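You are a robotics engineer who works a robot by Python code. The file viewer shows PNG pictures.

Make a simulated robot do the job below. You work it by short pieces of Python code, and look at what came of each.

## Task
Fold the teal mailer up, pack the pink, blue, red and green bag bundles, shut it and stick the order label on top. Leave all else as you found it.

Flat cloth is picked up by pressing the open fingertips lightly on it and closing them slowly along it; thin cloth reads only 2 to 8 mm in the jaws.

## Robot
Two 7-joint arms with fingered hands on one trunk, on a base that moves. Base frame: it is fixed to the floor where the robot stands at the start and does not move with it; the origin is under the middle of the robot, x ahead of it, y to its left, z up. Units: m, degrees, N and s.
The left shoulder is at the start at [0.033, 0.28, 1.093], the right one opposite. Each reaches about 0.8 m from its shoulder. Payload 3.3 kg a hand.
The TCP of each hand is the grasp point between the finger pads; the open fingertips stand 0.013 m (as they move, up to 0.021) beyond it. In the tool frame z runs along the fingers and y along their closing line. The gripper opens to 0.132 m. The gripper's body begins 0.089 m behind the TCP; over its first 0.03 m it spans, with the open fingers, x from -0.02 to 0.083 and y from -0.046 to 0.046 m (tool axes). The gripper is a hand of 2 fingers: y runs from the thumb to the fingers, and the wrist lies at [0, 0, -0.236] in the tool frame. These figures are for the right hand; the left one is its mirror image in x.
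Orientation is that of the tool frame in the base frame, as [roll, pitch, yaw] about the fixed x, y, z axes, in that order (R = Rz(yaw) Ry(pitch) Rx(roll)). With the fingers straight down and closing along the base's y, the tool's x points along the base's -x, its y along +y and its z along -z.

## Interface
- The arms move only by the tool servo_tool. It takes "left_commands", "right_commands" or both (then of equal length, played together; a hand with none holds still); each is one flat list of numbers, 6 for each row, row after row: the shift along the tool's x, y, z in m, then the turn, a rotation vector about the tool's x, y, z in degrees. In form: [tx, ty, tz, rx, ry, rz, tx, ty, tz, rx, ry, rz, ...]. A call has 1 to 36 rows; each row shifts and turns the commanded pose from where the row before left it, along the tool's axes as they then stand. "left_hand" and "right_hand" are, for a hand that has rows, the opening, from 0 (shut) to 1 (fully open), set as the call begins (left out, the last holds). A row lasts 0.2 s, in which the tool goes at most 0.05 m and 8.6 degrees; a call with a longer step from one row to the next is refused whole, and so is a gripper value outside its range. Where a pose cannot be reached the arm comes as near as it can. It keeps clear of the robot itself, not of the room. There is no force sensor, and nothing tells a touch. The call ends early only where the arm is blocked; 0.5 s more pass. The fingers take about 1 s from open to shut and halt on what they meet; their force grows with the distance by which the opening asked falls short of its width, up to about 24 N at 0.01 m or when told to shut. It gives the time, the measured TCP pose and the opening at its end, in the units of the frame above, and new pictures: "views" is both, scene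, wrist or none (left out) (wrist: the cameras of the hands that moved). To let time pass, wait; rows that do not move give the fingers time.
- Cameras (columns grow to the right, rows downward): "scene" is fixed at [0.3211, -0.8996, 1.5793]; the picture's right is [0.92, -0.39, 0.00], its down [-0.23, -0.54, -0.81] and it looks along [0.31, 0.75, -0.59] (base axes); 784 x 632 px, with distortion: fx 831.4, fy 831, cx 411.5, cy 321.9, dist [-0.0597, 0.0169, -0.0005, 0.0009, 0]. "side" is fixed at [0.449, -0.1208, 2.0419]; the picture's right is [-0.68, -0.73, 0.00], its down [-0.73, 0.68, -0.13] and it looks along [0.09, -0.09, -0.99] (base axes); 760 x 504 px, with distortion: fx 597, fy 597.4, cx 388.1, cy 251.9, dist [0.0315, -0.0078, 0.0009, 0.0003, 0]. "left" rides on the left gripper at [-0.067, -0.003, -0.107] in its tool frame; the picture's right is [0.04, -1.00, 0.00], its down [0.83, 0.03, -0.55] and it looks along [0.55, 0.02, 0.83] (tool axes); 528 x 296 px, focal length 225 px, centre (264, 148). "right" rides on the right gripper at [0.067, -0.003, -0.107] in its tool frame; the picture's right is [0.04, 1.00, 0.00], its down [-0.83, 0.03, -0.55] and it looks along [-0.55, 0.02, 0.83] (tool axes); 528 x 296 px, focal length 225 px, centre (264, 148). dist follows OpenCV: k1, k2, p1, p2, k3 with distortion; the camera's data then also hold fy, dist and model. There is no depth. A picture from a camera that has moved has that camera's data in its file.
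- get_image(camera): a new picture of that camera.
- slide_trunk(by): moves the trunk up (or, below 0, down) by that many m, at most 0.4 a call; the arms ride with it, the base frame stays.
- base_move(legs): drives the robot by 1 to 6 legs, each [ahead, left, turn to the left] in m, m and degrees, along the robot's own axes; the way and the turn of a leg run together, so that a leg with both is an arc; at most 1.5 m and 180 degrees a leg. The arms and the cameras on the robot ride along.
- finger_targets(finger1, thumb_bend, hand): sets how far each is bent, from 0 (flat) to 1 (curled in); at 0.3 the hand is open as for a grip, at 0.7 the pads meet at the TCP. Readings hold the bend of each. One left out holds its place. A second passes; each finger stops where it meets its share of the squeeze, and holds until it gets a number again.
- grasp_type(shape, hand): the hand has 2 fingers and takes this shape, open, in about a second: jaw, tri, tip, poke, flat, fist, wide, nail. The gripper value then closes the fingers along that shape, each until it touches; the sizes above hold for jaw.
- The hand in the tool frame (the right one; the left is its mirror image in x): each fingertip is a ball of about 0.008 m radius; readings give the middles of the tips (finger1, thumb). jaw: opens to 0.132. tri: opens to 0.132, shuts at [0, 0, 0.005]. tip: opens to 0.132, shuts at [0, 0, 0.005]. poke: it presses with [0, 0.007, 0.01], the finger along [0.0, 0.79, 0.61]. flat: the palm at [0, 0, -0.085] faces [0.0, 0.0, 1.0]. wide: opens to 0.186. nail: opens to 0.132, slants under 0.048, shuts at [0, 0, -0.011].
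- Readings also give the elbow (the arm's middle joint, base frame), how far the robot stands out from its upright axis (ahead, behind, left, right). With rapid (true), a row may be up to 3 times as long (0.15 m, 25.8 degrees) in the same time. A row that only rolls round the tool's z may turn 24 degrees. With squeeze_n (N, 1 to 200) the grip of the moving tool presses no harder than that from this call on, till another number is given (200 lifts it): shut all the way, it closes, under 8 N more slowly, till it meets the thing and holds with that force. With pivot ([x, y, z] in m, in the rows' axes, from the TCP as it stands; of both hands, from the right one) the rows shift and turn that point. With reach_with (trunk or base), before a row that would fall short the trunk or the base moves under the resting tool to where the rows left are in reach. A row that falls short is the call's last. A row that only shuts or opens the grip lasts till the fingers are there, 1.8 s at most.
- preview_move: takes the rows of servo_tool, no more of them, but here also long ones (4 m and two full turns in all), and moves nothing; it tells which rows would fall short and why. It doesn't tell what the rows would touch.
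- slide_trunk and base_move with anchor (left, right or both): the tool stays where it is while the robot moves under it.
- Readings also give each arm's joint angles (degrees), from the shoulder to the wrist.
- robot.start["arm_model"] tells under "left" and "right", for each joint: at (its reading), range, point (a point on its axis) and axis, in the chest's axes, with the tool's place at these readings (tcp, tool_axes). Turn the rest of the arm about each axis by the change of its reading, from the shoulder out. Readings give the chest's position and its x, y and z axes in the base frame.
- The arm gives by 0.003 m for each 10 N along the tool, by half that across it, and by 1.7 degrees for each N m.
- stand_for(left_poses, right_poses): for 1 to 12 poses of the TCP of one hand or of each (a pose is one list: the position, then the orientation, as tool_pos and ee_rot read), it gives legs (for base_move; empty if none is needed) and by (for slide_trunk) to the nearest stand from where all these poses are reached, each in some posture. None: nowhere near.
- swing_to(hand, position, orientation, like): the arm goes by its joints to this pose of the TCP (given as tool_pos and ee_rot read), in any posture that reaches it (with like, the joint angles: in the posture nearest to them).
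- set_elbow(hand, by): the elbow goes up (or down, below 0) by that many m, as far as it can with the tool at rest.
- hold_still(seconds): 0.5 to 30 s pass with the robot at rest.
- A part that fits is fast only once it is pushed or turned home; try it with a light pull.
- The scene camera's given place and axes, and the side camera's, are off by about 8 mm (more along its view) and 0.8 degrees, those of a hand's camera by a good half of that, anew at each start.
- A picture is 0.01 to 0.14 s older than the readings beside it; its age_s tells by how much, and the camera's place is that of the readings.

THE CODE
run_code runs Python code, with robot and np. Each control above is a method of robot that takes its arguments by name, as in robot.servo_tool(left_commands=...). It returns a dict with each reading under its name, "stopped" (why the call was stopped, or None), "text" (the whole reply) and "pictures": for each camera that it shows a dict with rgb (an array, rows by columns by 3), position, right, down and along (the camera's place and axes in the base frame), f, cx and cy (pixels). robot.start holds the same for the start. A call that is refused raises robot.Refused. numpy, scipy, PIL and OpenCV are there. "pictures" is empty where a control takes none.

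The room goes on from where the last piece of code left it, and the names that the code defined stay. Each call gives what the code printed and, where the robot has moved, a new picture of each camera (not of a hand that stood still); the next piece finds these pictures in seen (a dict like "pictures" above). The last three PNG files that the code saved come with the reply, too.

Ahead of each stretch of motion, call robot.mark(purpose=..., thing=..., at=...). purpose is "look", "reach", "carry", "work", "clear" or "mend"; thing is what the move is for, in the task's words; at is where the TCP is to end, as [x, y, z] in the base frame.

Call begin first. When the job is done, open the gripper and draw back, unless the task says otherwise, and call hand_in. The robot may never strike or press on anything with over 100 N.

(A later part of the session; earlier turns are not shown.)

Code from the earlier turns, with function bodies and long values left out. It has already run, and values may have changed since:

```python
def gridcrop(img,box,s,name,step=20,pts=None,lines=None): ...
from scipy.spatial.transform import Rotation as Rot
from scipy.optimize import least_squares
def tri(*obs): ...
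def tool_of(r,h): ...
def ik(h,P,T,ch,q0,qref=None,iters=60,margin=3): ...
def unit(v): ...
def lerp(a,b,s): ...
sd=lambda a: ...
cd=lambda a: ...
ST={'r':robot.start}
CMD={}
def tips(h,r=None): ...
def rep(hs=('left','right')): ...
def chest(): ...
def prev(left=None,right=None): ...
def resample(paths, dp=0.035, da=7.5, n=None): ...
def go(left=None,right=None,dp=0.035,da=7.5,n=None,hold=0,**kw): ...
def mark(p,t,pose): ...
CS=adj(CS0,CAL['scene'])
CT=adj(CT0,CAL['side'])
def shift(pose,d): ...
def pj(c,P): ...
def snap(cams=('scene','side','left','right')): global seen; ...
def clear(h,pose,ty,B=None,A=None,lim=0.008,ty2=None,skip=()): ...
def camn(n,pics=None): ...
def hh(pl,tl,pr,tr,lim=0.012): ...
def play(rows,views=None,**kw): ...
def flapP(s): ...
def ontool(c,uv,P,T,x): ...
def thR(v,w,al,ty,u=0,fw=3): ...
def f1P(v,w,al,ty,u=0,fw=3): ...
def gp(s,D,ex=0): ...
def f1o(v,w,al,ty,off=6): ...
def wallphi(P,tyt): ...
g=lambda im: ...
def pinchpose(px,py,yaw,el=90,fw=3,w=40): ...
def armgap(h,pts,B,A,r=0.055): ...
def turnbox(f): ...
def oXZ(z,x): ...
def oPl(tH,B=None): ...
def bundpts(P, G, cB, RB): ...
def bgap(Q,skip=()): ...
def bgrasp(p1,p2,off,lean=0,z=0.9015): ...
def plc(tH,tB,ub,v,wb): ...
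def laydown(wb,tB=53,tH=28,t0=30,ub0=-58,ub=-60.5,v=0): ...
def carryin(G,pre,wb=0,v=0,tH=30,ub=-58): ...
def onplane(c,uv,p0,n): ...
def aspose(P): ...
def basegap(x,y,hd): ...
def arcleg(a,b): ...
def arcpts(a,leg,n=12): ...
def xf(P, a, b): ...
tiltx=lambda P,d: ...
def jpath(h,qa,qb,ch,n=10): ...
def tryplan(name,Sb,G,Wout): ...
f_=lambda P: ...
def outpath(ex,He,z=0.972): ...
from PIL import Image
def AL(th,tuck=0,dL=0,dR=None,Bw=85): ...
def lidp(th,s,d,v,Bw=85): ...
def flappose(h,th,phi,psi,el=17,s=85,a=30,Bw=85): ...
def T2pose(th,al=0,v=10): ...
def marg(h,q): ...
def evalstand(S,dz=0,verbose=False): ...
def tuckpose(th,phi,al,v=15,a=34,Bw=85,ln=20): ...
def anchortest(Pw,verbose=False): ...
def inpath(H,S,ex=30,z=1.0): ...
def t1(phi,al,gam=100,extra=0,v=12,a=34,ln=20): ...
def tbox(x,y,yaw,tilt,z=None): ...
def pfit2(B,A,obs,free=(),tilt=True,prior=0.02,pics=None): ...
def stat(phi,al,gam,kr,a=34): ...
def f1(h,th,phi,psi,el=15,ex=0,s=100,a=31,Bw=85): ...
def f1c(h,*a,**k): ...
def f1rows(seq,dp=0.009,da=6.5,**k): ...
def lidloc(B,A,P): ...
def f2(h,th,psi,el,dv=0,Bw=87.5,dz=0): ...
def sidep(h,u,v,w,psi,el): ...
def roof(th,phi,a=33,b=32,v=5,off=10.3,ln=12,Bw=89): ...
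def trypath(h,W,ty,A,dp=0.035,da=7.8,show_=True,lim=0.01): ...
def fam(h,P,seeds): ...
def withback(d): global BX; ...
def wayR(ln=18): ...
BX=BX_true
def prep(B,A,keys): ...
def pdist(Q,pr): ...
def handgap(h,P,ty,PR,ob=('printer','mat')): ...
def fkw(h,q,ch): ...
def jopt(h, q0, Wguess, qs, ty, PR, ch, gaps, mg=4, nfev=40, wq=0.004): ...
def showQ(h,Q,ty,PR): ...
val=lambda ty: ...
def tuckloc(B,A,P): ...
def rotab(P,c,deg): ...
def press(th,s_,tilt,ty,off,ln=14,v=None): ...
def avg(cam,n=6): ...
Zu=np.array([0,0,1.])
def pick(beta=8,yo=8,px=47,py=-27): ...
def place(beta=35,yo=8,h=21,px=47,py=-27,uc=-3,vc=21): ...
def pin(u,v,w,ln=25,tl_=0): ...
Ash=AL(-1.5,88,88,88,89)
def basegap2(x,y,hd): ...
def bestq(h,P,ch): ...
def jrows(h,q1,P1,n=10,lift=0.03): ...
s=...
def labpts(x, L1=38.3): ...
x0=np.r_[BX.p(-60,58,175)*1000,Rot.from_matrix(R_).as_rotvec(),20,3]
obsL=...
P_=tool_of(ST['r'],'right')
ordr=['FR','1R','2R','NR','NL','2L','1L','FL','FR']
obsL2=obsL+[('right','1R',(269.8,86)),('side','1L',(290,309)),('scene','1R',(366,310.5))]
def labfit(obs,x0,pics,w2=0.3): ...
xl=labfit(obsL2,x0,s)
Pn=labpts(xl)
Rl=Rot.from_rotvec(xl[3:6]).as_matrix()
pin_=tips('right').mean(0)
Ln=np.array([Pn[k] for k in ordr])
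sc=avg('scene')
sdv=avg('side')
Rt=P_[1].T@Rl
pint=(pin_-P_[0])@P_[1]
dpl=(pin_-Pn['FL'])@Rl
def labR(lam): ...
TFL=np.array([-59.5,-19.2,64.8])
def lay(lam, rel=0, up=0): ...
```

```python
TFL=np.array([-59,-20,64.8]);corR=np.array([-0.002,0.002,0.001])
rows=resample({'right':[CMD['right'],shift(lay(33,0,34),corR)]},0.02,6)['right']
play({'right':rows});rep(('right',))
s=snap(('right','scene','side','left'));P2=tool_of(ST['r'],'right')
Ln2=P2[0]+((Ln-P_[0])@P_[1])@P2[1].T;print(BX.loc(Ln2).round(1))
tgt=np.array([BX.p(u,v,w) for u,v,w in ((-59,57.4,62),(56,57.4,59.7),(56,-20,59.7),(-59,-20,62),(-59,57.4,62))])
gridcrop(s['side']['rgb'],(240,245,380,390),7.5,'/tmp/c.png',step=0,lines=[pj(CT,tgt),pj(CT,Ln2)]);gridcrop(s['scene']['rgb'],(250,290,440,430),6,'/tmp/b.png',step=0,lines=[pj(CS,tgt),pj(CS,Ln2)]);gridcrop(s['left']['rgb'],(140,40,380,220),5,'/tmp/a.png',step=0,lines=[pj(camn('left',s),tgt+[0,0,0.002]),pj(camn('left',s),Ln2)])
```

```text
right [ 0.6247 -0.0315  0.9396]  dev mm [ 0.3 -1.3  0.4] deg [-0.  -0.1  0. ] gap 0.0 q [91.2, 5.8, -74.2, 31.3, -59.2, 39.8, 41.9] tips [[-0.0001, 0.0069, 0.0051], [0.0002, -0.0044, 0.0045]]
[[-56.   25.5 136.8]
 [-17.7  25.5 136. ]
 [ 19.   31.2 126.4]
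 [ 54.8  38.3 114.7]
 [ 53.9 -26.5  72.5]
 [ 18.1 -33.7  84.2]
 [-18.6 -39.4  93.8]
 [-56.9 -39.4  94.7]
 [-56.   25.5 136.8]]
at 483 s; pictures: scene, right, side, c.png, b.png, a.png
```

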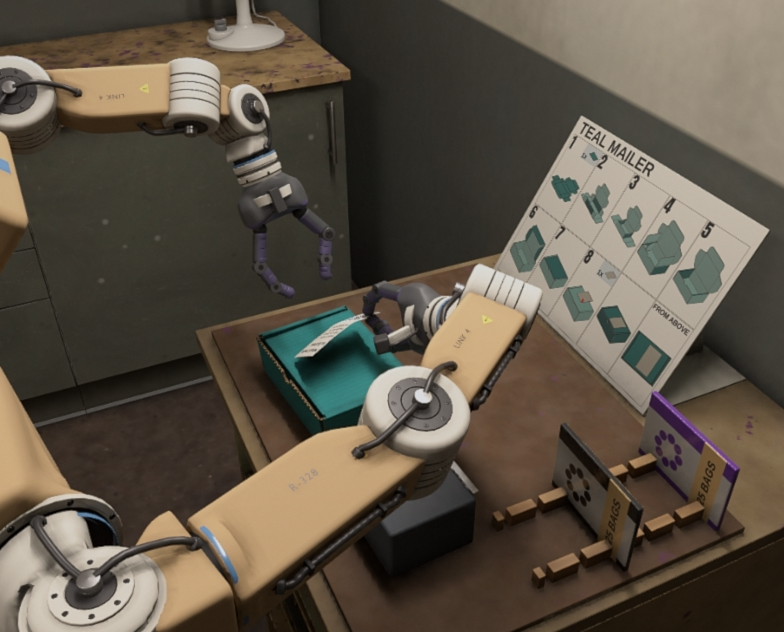

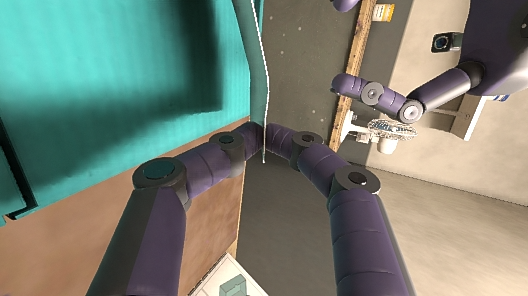

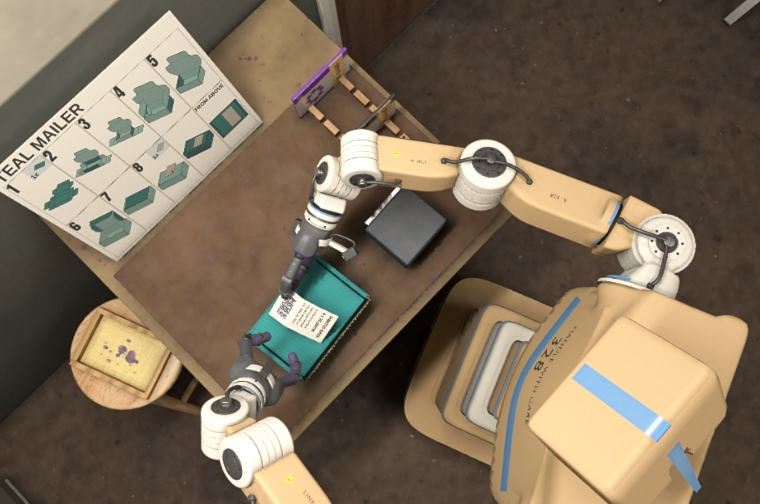

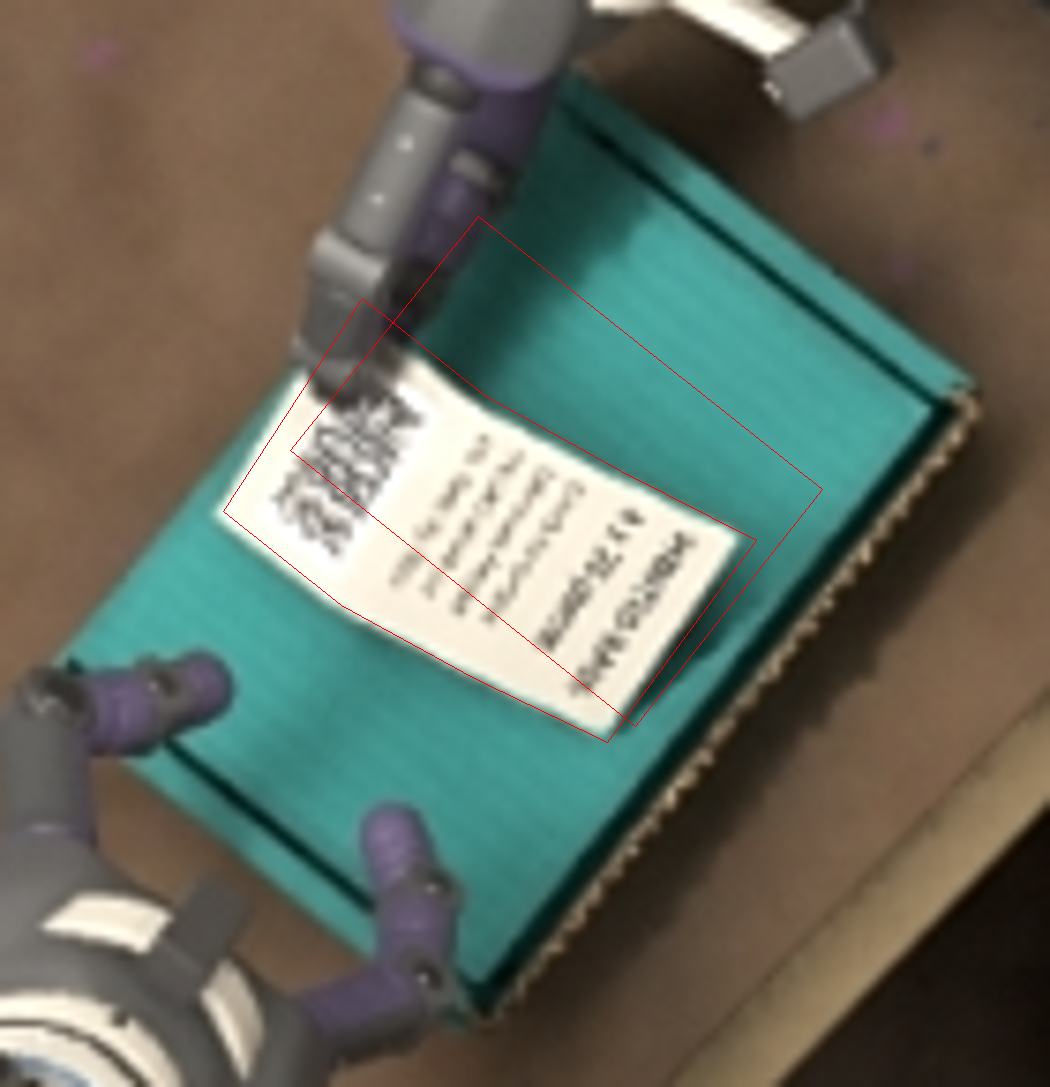

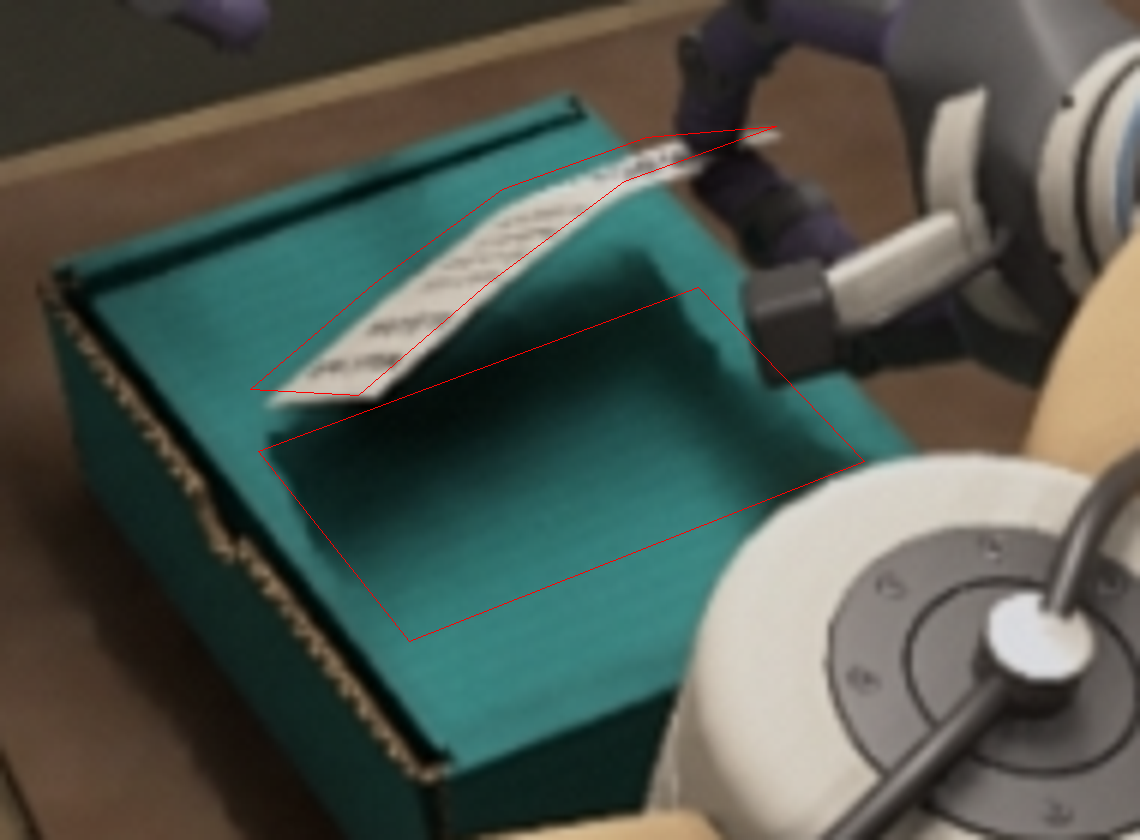

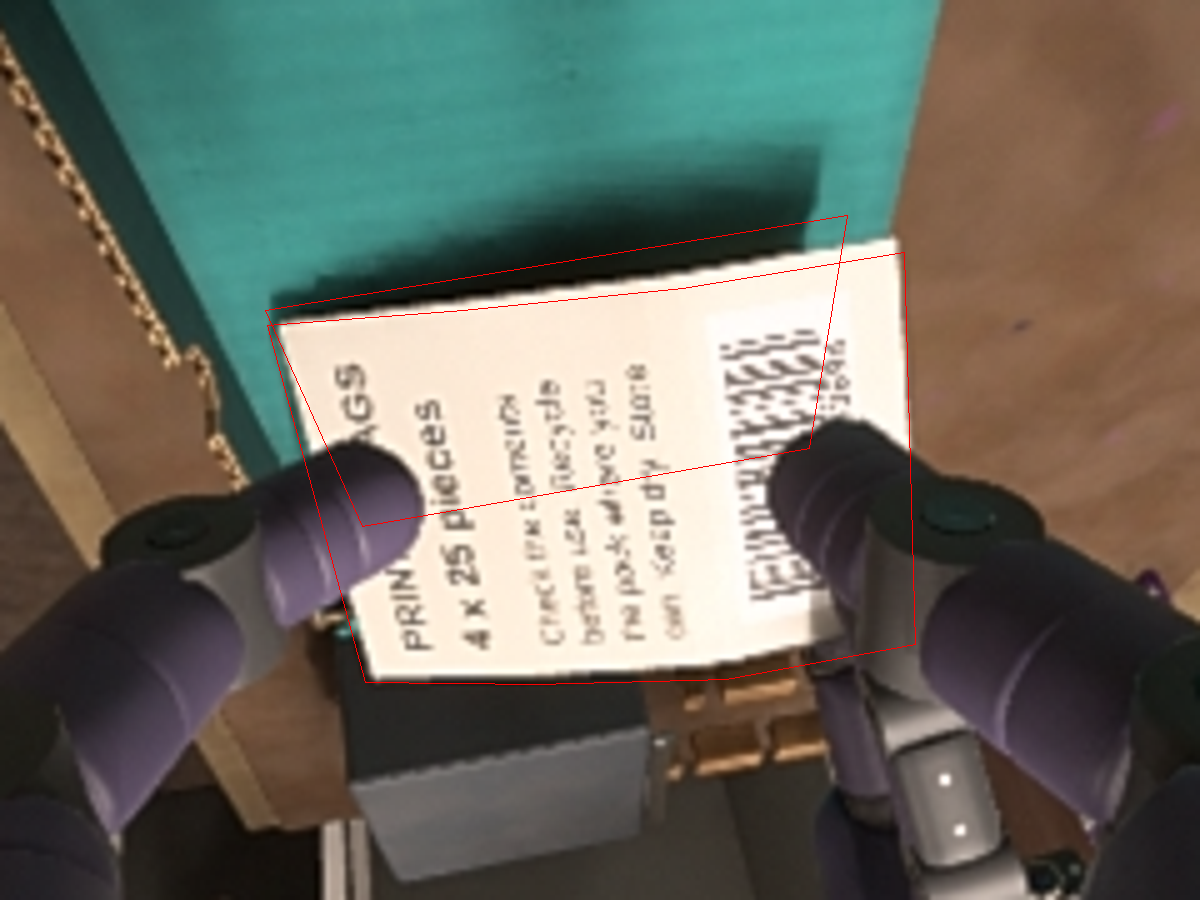

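```python
corR=np.array([-0.002,0.0015,0.0018]);C0L=CMD['left']
PH=pin(9,-16,98,25,0)
WR=[shift(lay(*a),corR) for a in ((33,0,20),(33,0,0),(27,9,0),(21.5,18,0))]
WL=[lerp(C0L,PH,0.12),lerp(C0L,PH,0.4),lerp(C0L,PH,0.72),PH]
rows=resample({'right':[CMD['right']]+WR,'left':[C0L]+WL},[0.009,0.012,0.014,0.014],5);print(len(rows['left']))
for a,b in zip(rows['right'],rows['left']): print(BX.loc(a[0]).round(0),BX.loc(b[0]).round(0),hh(b,29,a,6,0.05))
t=prev(left=rows['left'],right=rows['right'])
if 'every row' in t['text']:
    play(rows);rep()
    s=snap(('right','scene','side','left'))
    gridcrop(s['side']['rgb'],(240,245,380,390),7.5,'/tmp/c.png',step=10,lines=[pj(CT,tgt)]);gridcrop(s['scene']['rgb'],(250,290,440,430),6,'/tmp/b.png',step=10,lines=[pj(CS,tgt)]);gridcrop(s['left']['rgb'],(120,60,400,280),4.5,'/tmp/a.png',step=10,lines=[pj(camn('left',s),tgt+[0,0,0.002])])
```

```text
7
[-49.  20. 123.] [  5. -65. 153.] 
[-49.  25. 115.] [  5. -60. 147.] 
[-49.  31. 106.] [  6. -52. 139.] 
[-50.  35. 100.] [  7. -44. 131.] 
[-50.  37.  97.] [  7. -36. 121.] 
[-50.  38.  94.] [  8. -27. 112.] ttip/ftip 46
[-50.  40.  91.] [  9. -18. 103.] ttip/ftip 39
every row is in reach
left fingertips at the last pose, as now bent (base frame): [[0.533, -0.013, 0.906], [0.59, -0.003, 0.907]]
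right fingertips at the last pose, as now bent (base frame): [[0.628, -0.048, 0.904], [0.63, -0.055, 0.895]]
left [ 0.5606 -0.0037  0.9115]  dev mm [-1.3  2.6 -1.1] deg [ 0.  -0.2 -0.3] gap 0.0403 q [117.6, -0.9, -135.6, 48.1, -37.3, 65.3, -28.9] tips [[0.0001, 0.0284, 0.0065], [0.0002, -0.0295, 0.0044]]
right [ 0.63   -0.0534  0.9024]  dev mm [1.  1.  1.2] deg [ 0.2 -0.2  0.2] gap 0.0 q [90.7, 7.1, -77.8, 32.2, -61.8, 38.0, 40.7] tips [[-0.0001, 0.0069, 0.0051], [0.0002, -0.0044, 0.0045]]
at 485 s; pictures: scene, right, left, side, c.png, b.png, a.png
```

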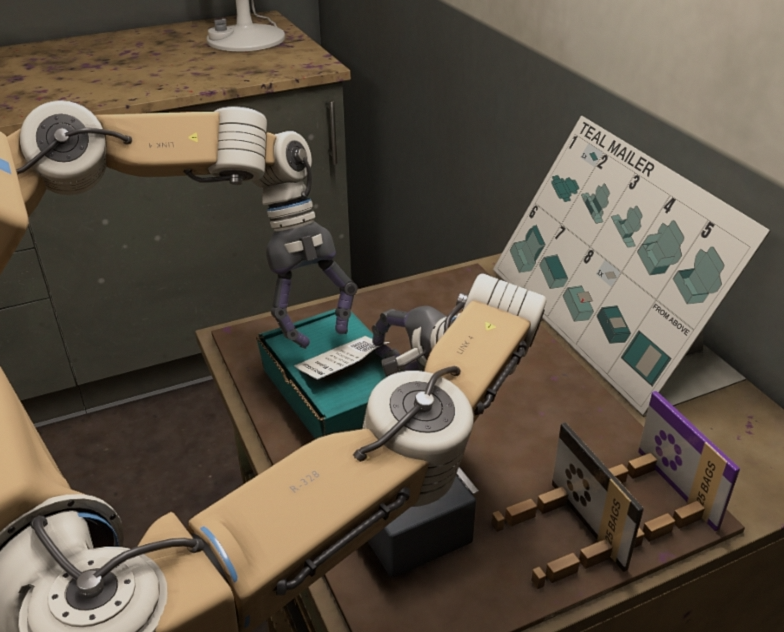

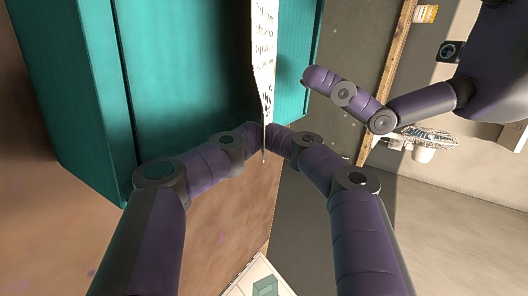

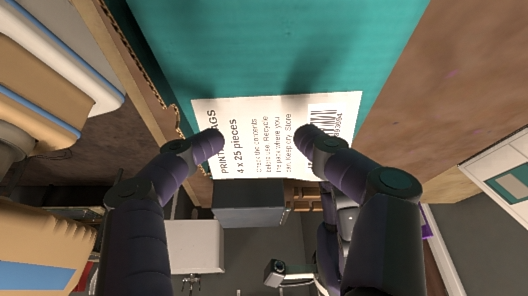

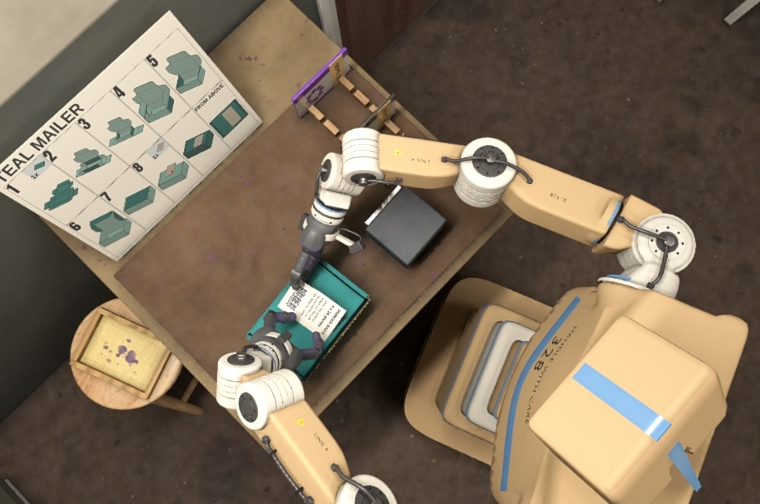

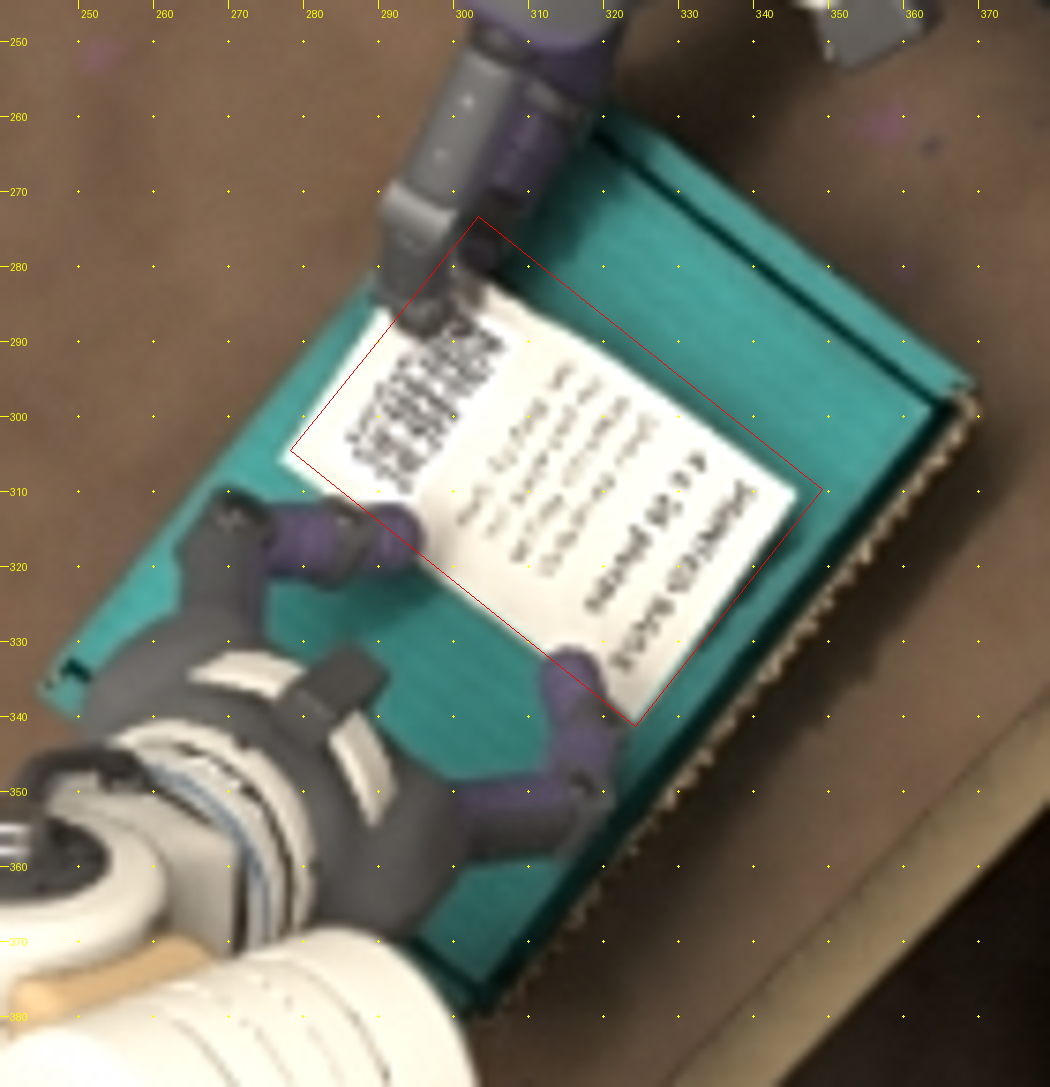

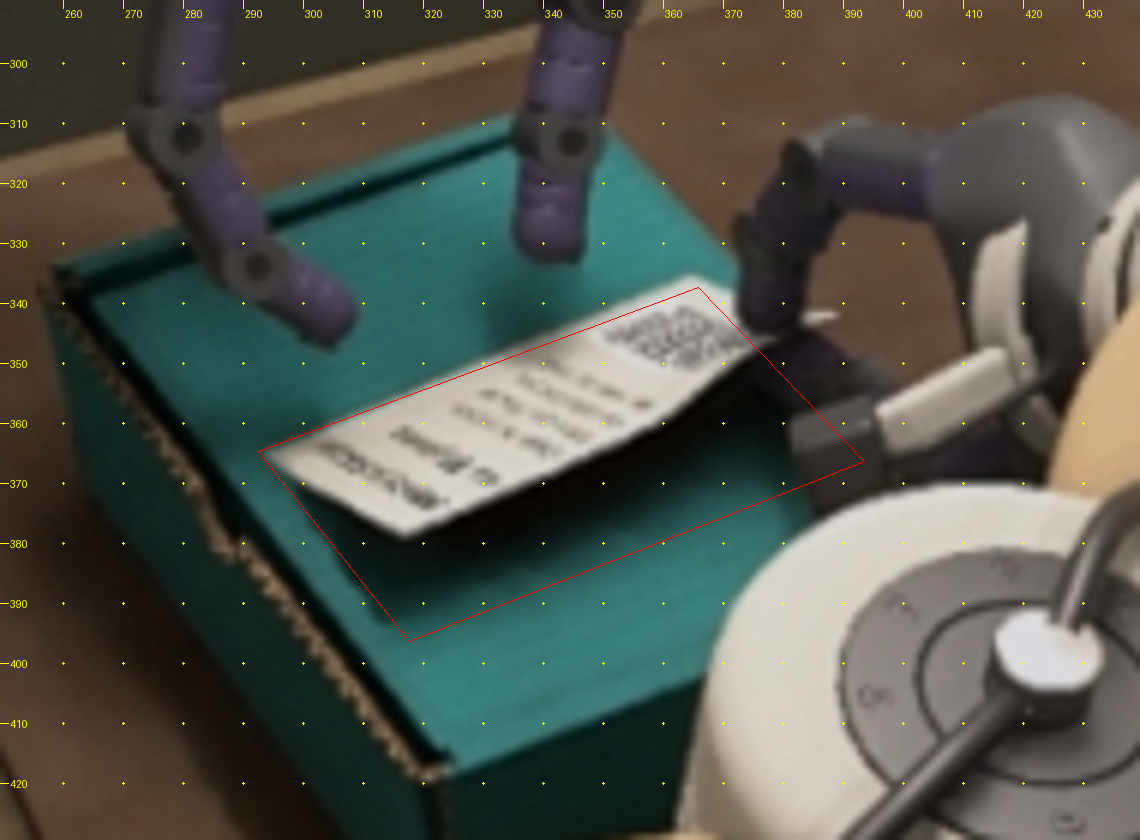

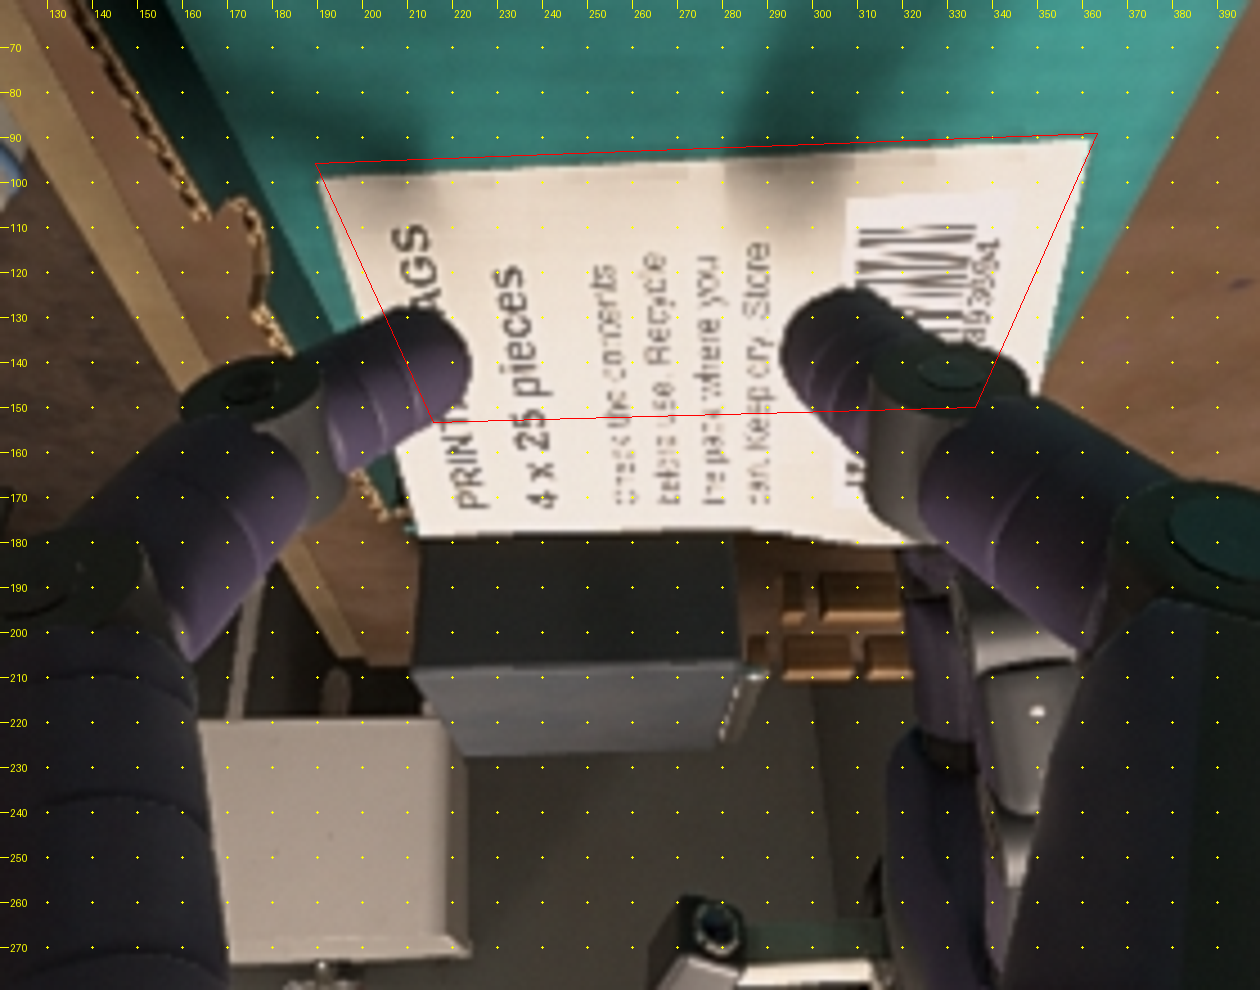

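```python
corL=np.array([0.001,-0.002,0.0])
Pp=shift(pin(13,-9,73,25,-1),corL)
mark('work','order label',Pp)
go(left=[shift(Pp,Zu*0.008),Pp],dp=[0.009,0.004]);rep()
print([BX.loc(t).round(1) for t in tips('left')])
s=snap(('right','scene','side','left'))
gridcrop(s['scene']['rgb'],(250,290,440,430),6,'/tmp/b.png',step=10,lines=[pj(CS,tgt)]);gridcrop(s['left']['rgb'],(120,60,400,280),4.5,'/tmp/a.png',step=10,lines=[pj(camn('left',s),tgt+[0,0,0.002])])
```

```text
left [ 0.5596 -0.0149  0.8898]  dev mm [-0.5  0.9  2.2] deg [-0.  -0.6  0. ] gap 0.0401 q [115.2, -1.3, -134.4, 49.1, -37.2, 62.2, -28.3] tips [[0.0001, 0.0284, 0.0065], [0.0004, -0.0288, 0.0045]]
right [ 0.6305 -0.0558  0.9019]  dev mm [ 1.5 -1.4  0.7] deg [ 0.1 -0.1  0.1] gap 0.0 q [90.7, 7.0, -78.2, 31.9, -61.7, 38.3, 40.6] tips [[-0.0001, 0.0069, 0.0051], [0.0002, -0.0044, 0.0045]]
[array([41. , -7.1, 74.1]), array([-16.2,  -7.7,  75.6])]
at 486 s; pictures: scene, left, side, b.png, a.png
```

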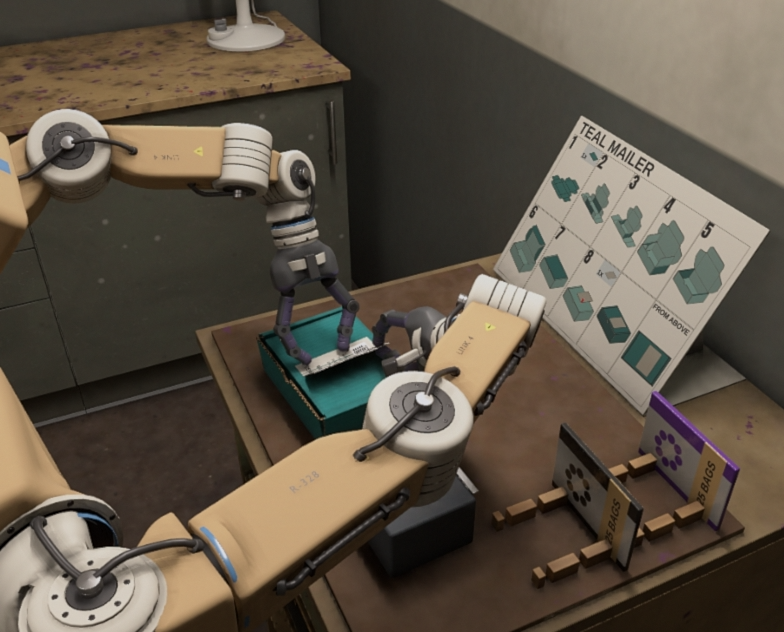

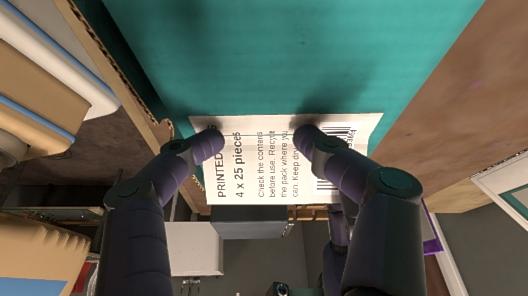

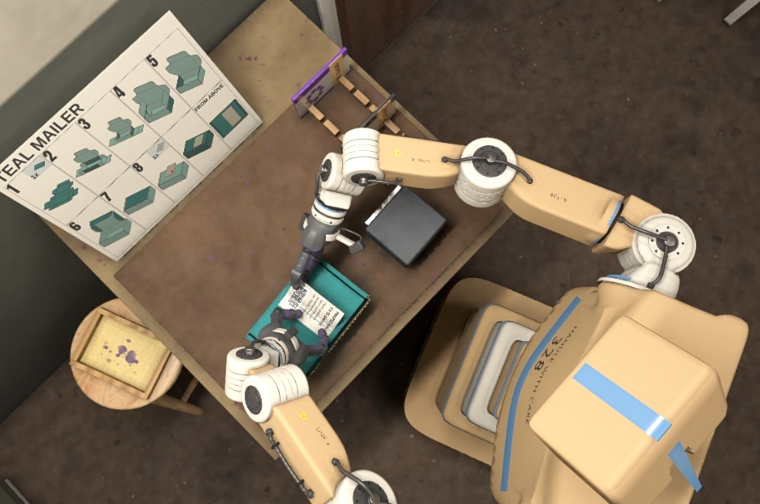

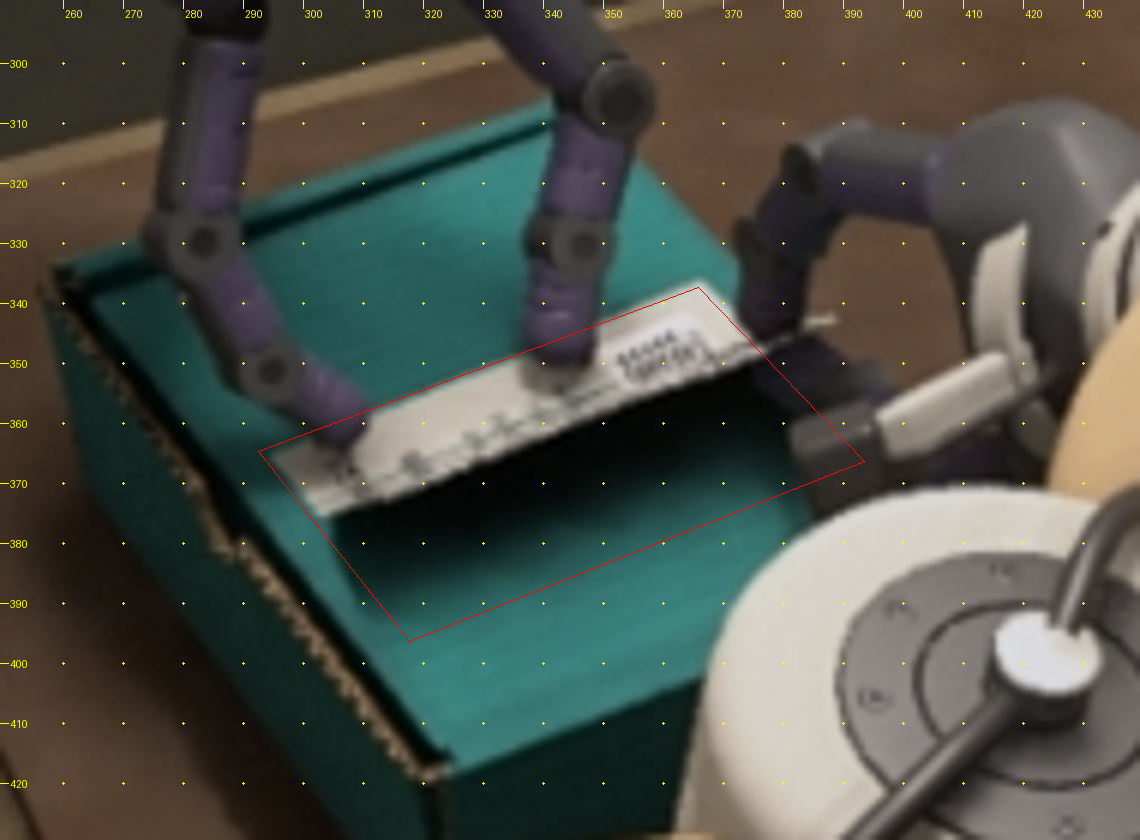

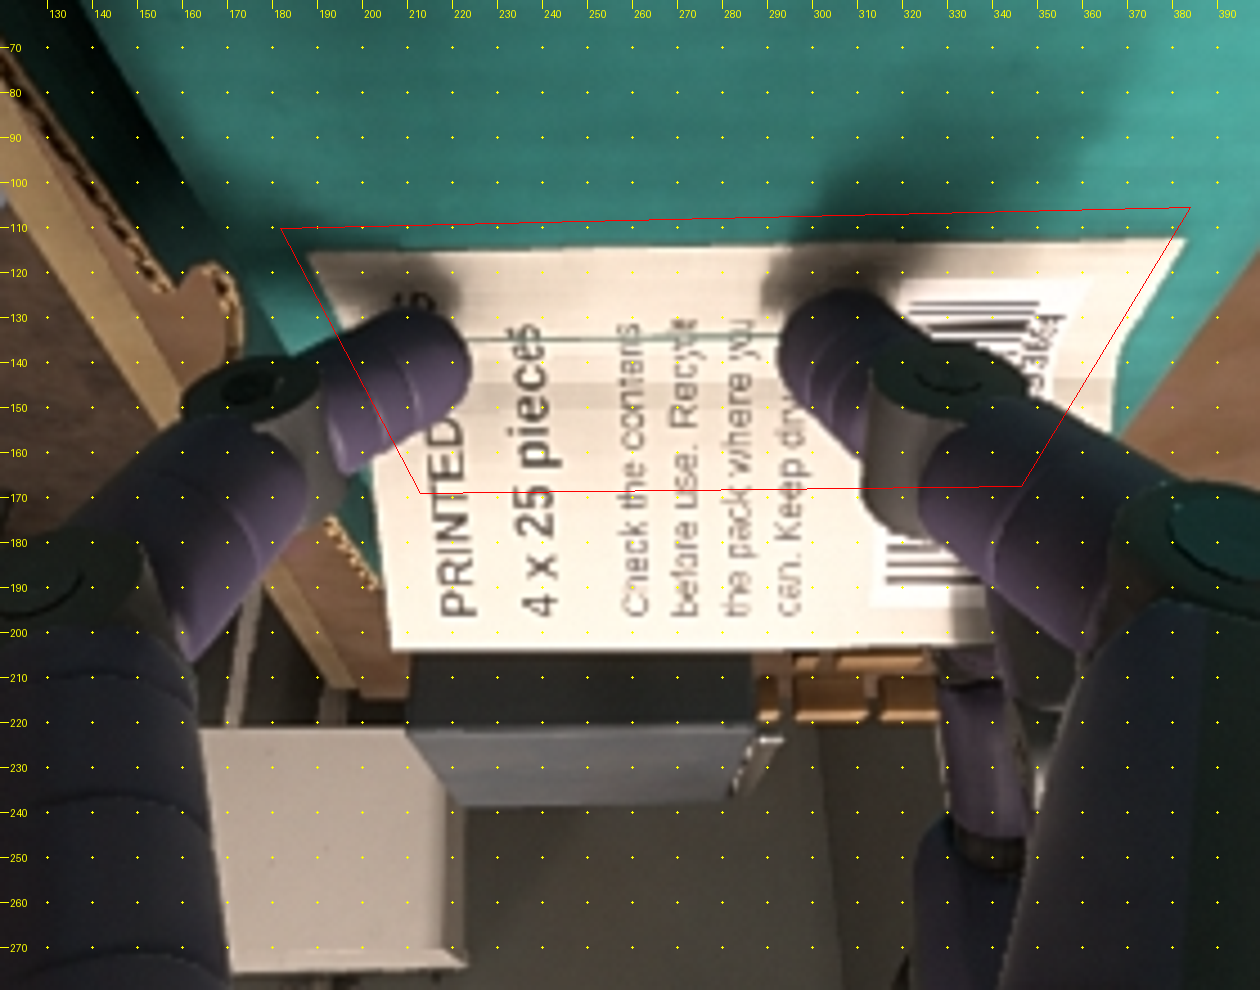

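```python
import inspect
s=snap()
rep()
imgS=avg('scene'); imgT=avg('side')
c=pj(CS,np.atleast_2d(BX.p(0,10,65)))[0]; print(c)
gridcrop(g(imgS),(int(c[0]-130),int(c[1]-120),int(c[0]+130),int(c[1]+100)),5,'/tmp/a.png',step=0,lines=[pj(CS,tgt)])
c=pj(CT,np.atleast_2d(BX.p(0,10,65)))[0]; print(c)
gridcrop(g(imgT),(int(c[0]-90),int(c[1]-90),int(c[0]+90),int(c[1]+90)),6,'/tmp/b.png',step=0,lines=[pj(CT,tgt)])
L=avg('left');R=avg('right')
Image.fromarray(np.vstack([g(L),g(R)])).resize((1056,1184),Image.BICUBIC).save('/tmp/c.png')
```

```text
left [ 0.5596 -0.0149  0.8898]  dev mm [-0.5  0.9  2.2] deg [-0.  -0.6  0. ] gap 0.0401 q [115.2, -1.3, -134.4, 49.1, -37.2, 62.2, -28.3] tips [[0.0001, 0.0284, 0.0065], [0.0004, -0.0288, 0.0045]]
right [ 0.6305 -0.0558  0.9019]  dev mm [ 1.5 -1.4  0.7] deg [ 0.1 -0.1  0.1] gap 0.0 q [90.7, 7.0, -78.2, 31.9, -61.7, 38.3, 40.6] tips [[-0.0001, 0.0069, 0.0051], [0.0002, -0.0044, 0.0045]]
[338.8264 360.2225]
[311.246  311.0622]
at 486 s; pictures: a.png, b.png, c.png
```

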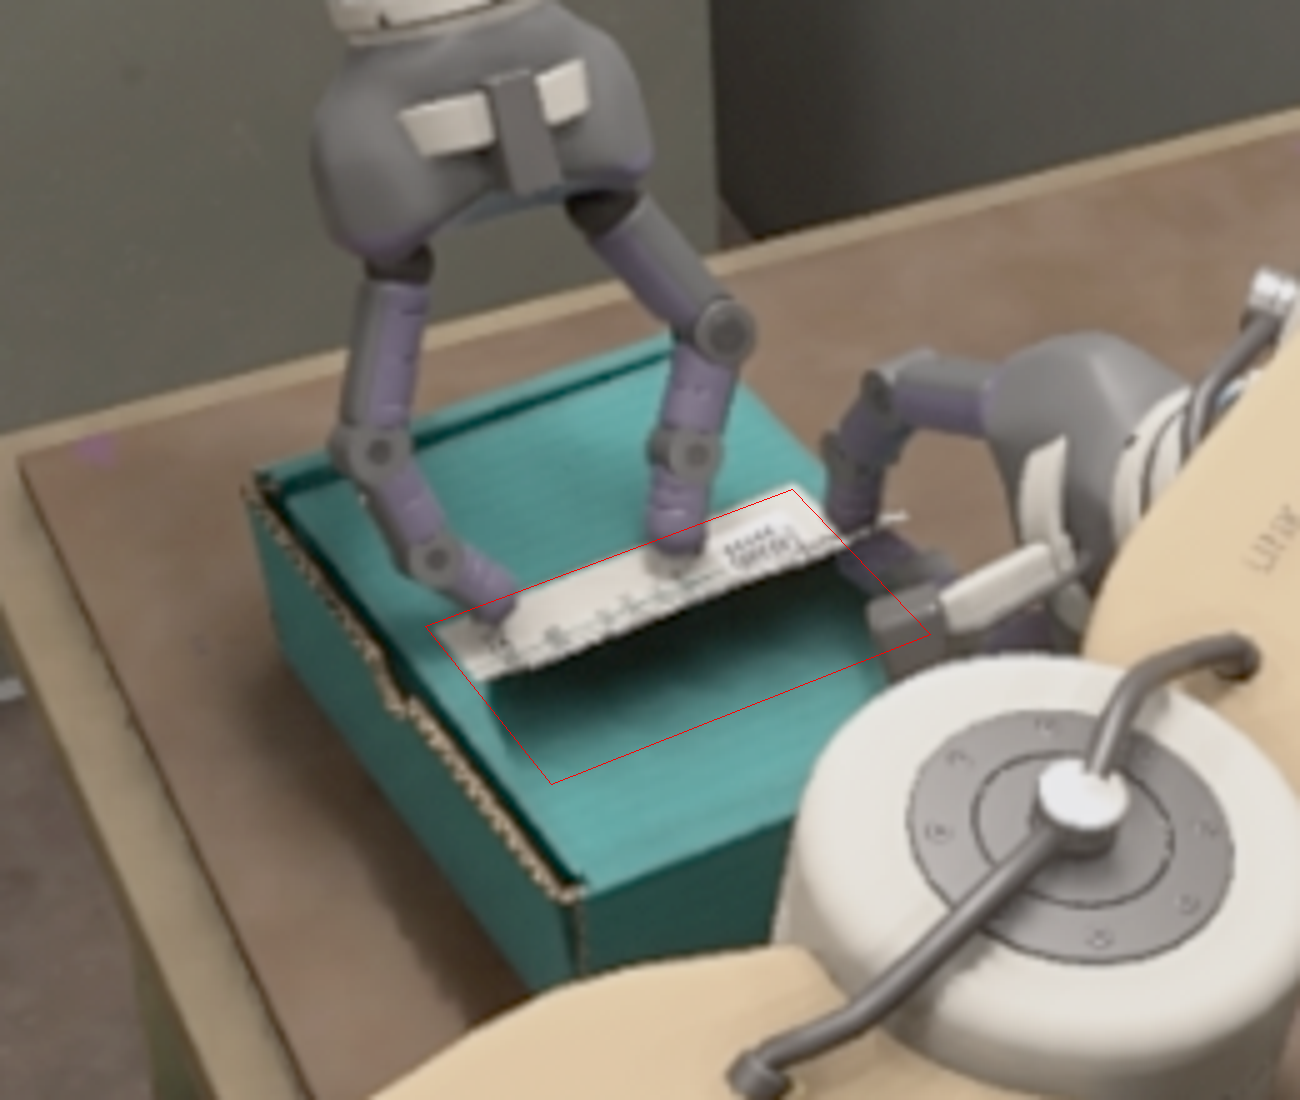

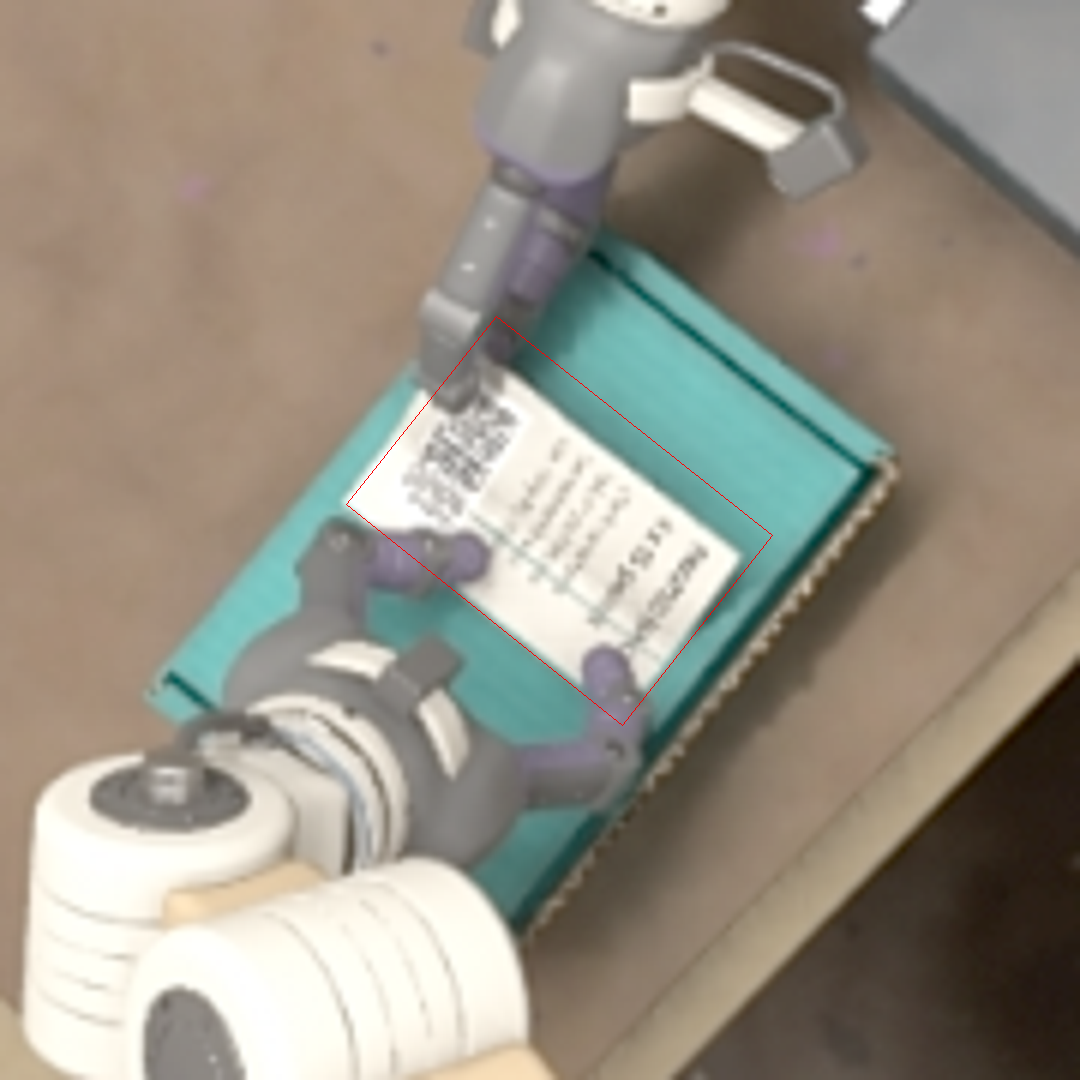

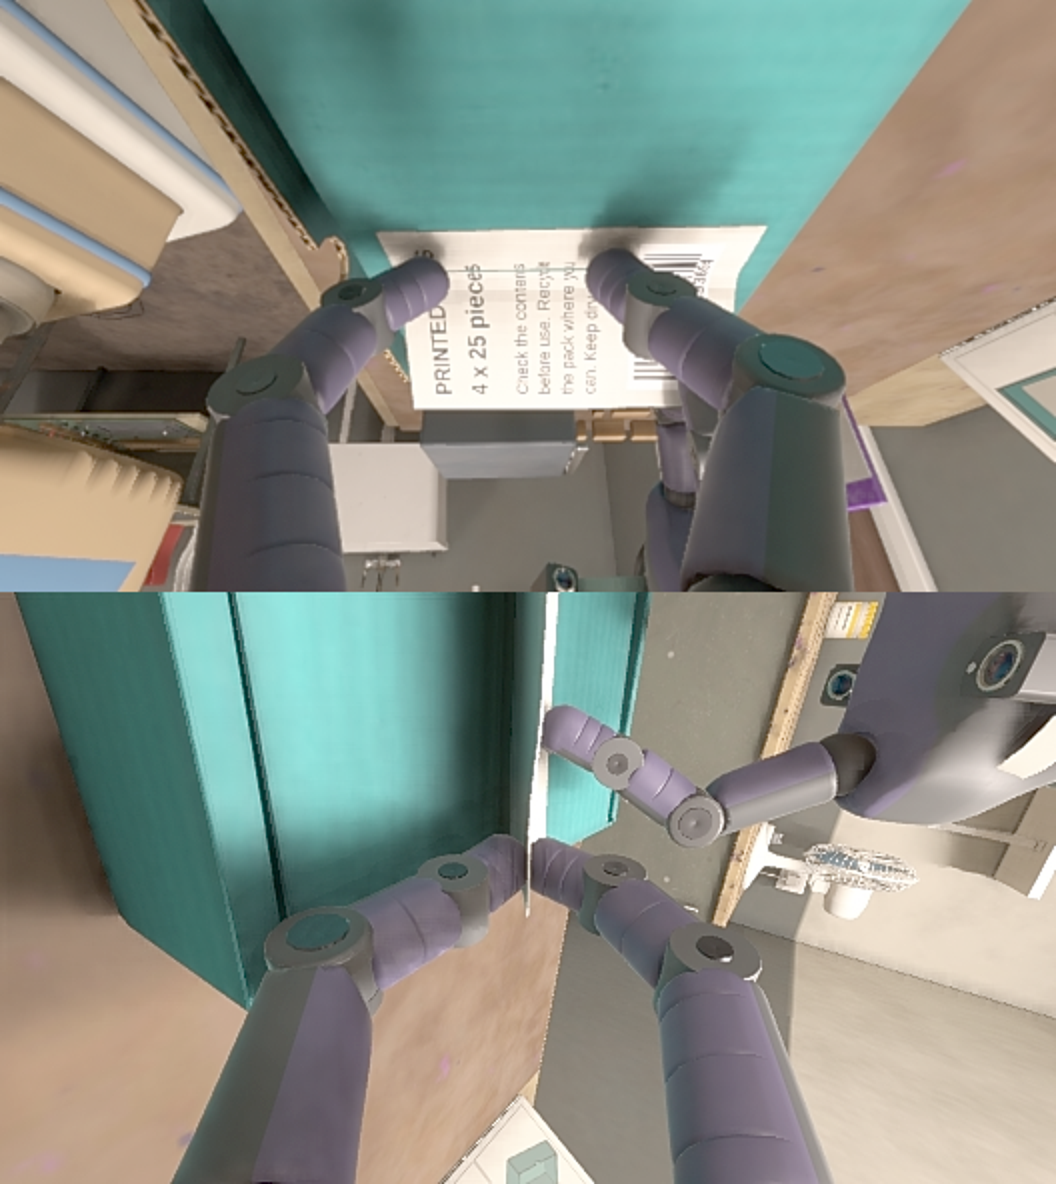

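```python
P0=CMD['right'];T=P0[1]
P1=shift(P0,0.003*T[:,1]+0.001*BX.d(-1,0,0))
P2=shift(P0,0.005*T[:,1]+0.012*BX.d(-1,0,0)-0.008*T[:,2])
P3=shift(P0,0.005*T[:,1]+0.020*BX.d(-1,0,0)-0.026*T[:,2])
P4=shift(P0,0.005*T[:,1]+0.022*BX.d(-1,0,0)-0.050*T[:,2])
for nm,P,ty in (('0',P0,0.007),('1',P1,0.012),('2',P2,0.012),('3',P3,0.012),('4',P4,0.012)):
    print(nm,BX.loc(P[0]).round(1),clear('right',P,ty,BX,Ash,0.015),hh(CMD['left'],0.029,P,ty,0.03))
r=prev(right=[P1,P2,P3,P4])
```

```text
0 [-49.8  39.8  91.1] ['B/tmid 13', 'lid/tmid 11', 'dL/tmid 10', 'eBL/tmid 14', 'sL/tmid 12', 'tL/tmid 11', 'iL/tmid 10'] 
1 [-50.7  38.2  93.6] ['B/tmid 15', 'lid/tmid 13', 'dL/tmid 12', 'sL/tmid 15', 'tL/tmid 13', 'iL/tmid 13'] 
2 [-62.8  43.8  99.5] [] 
3 [-73.6  58.8 109.1] [] 
4 [-79.2  78.8 121.9] [] 
every row is in reach
right fingertips at the last pose, as now bent (base frame): [[0.663, -0.082, 0.935], [0.665, -0.089, 0.925]]
at 486 s; pictures: scene, side
```

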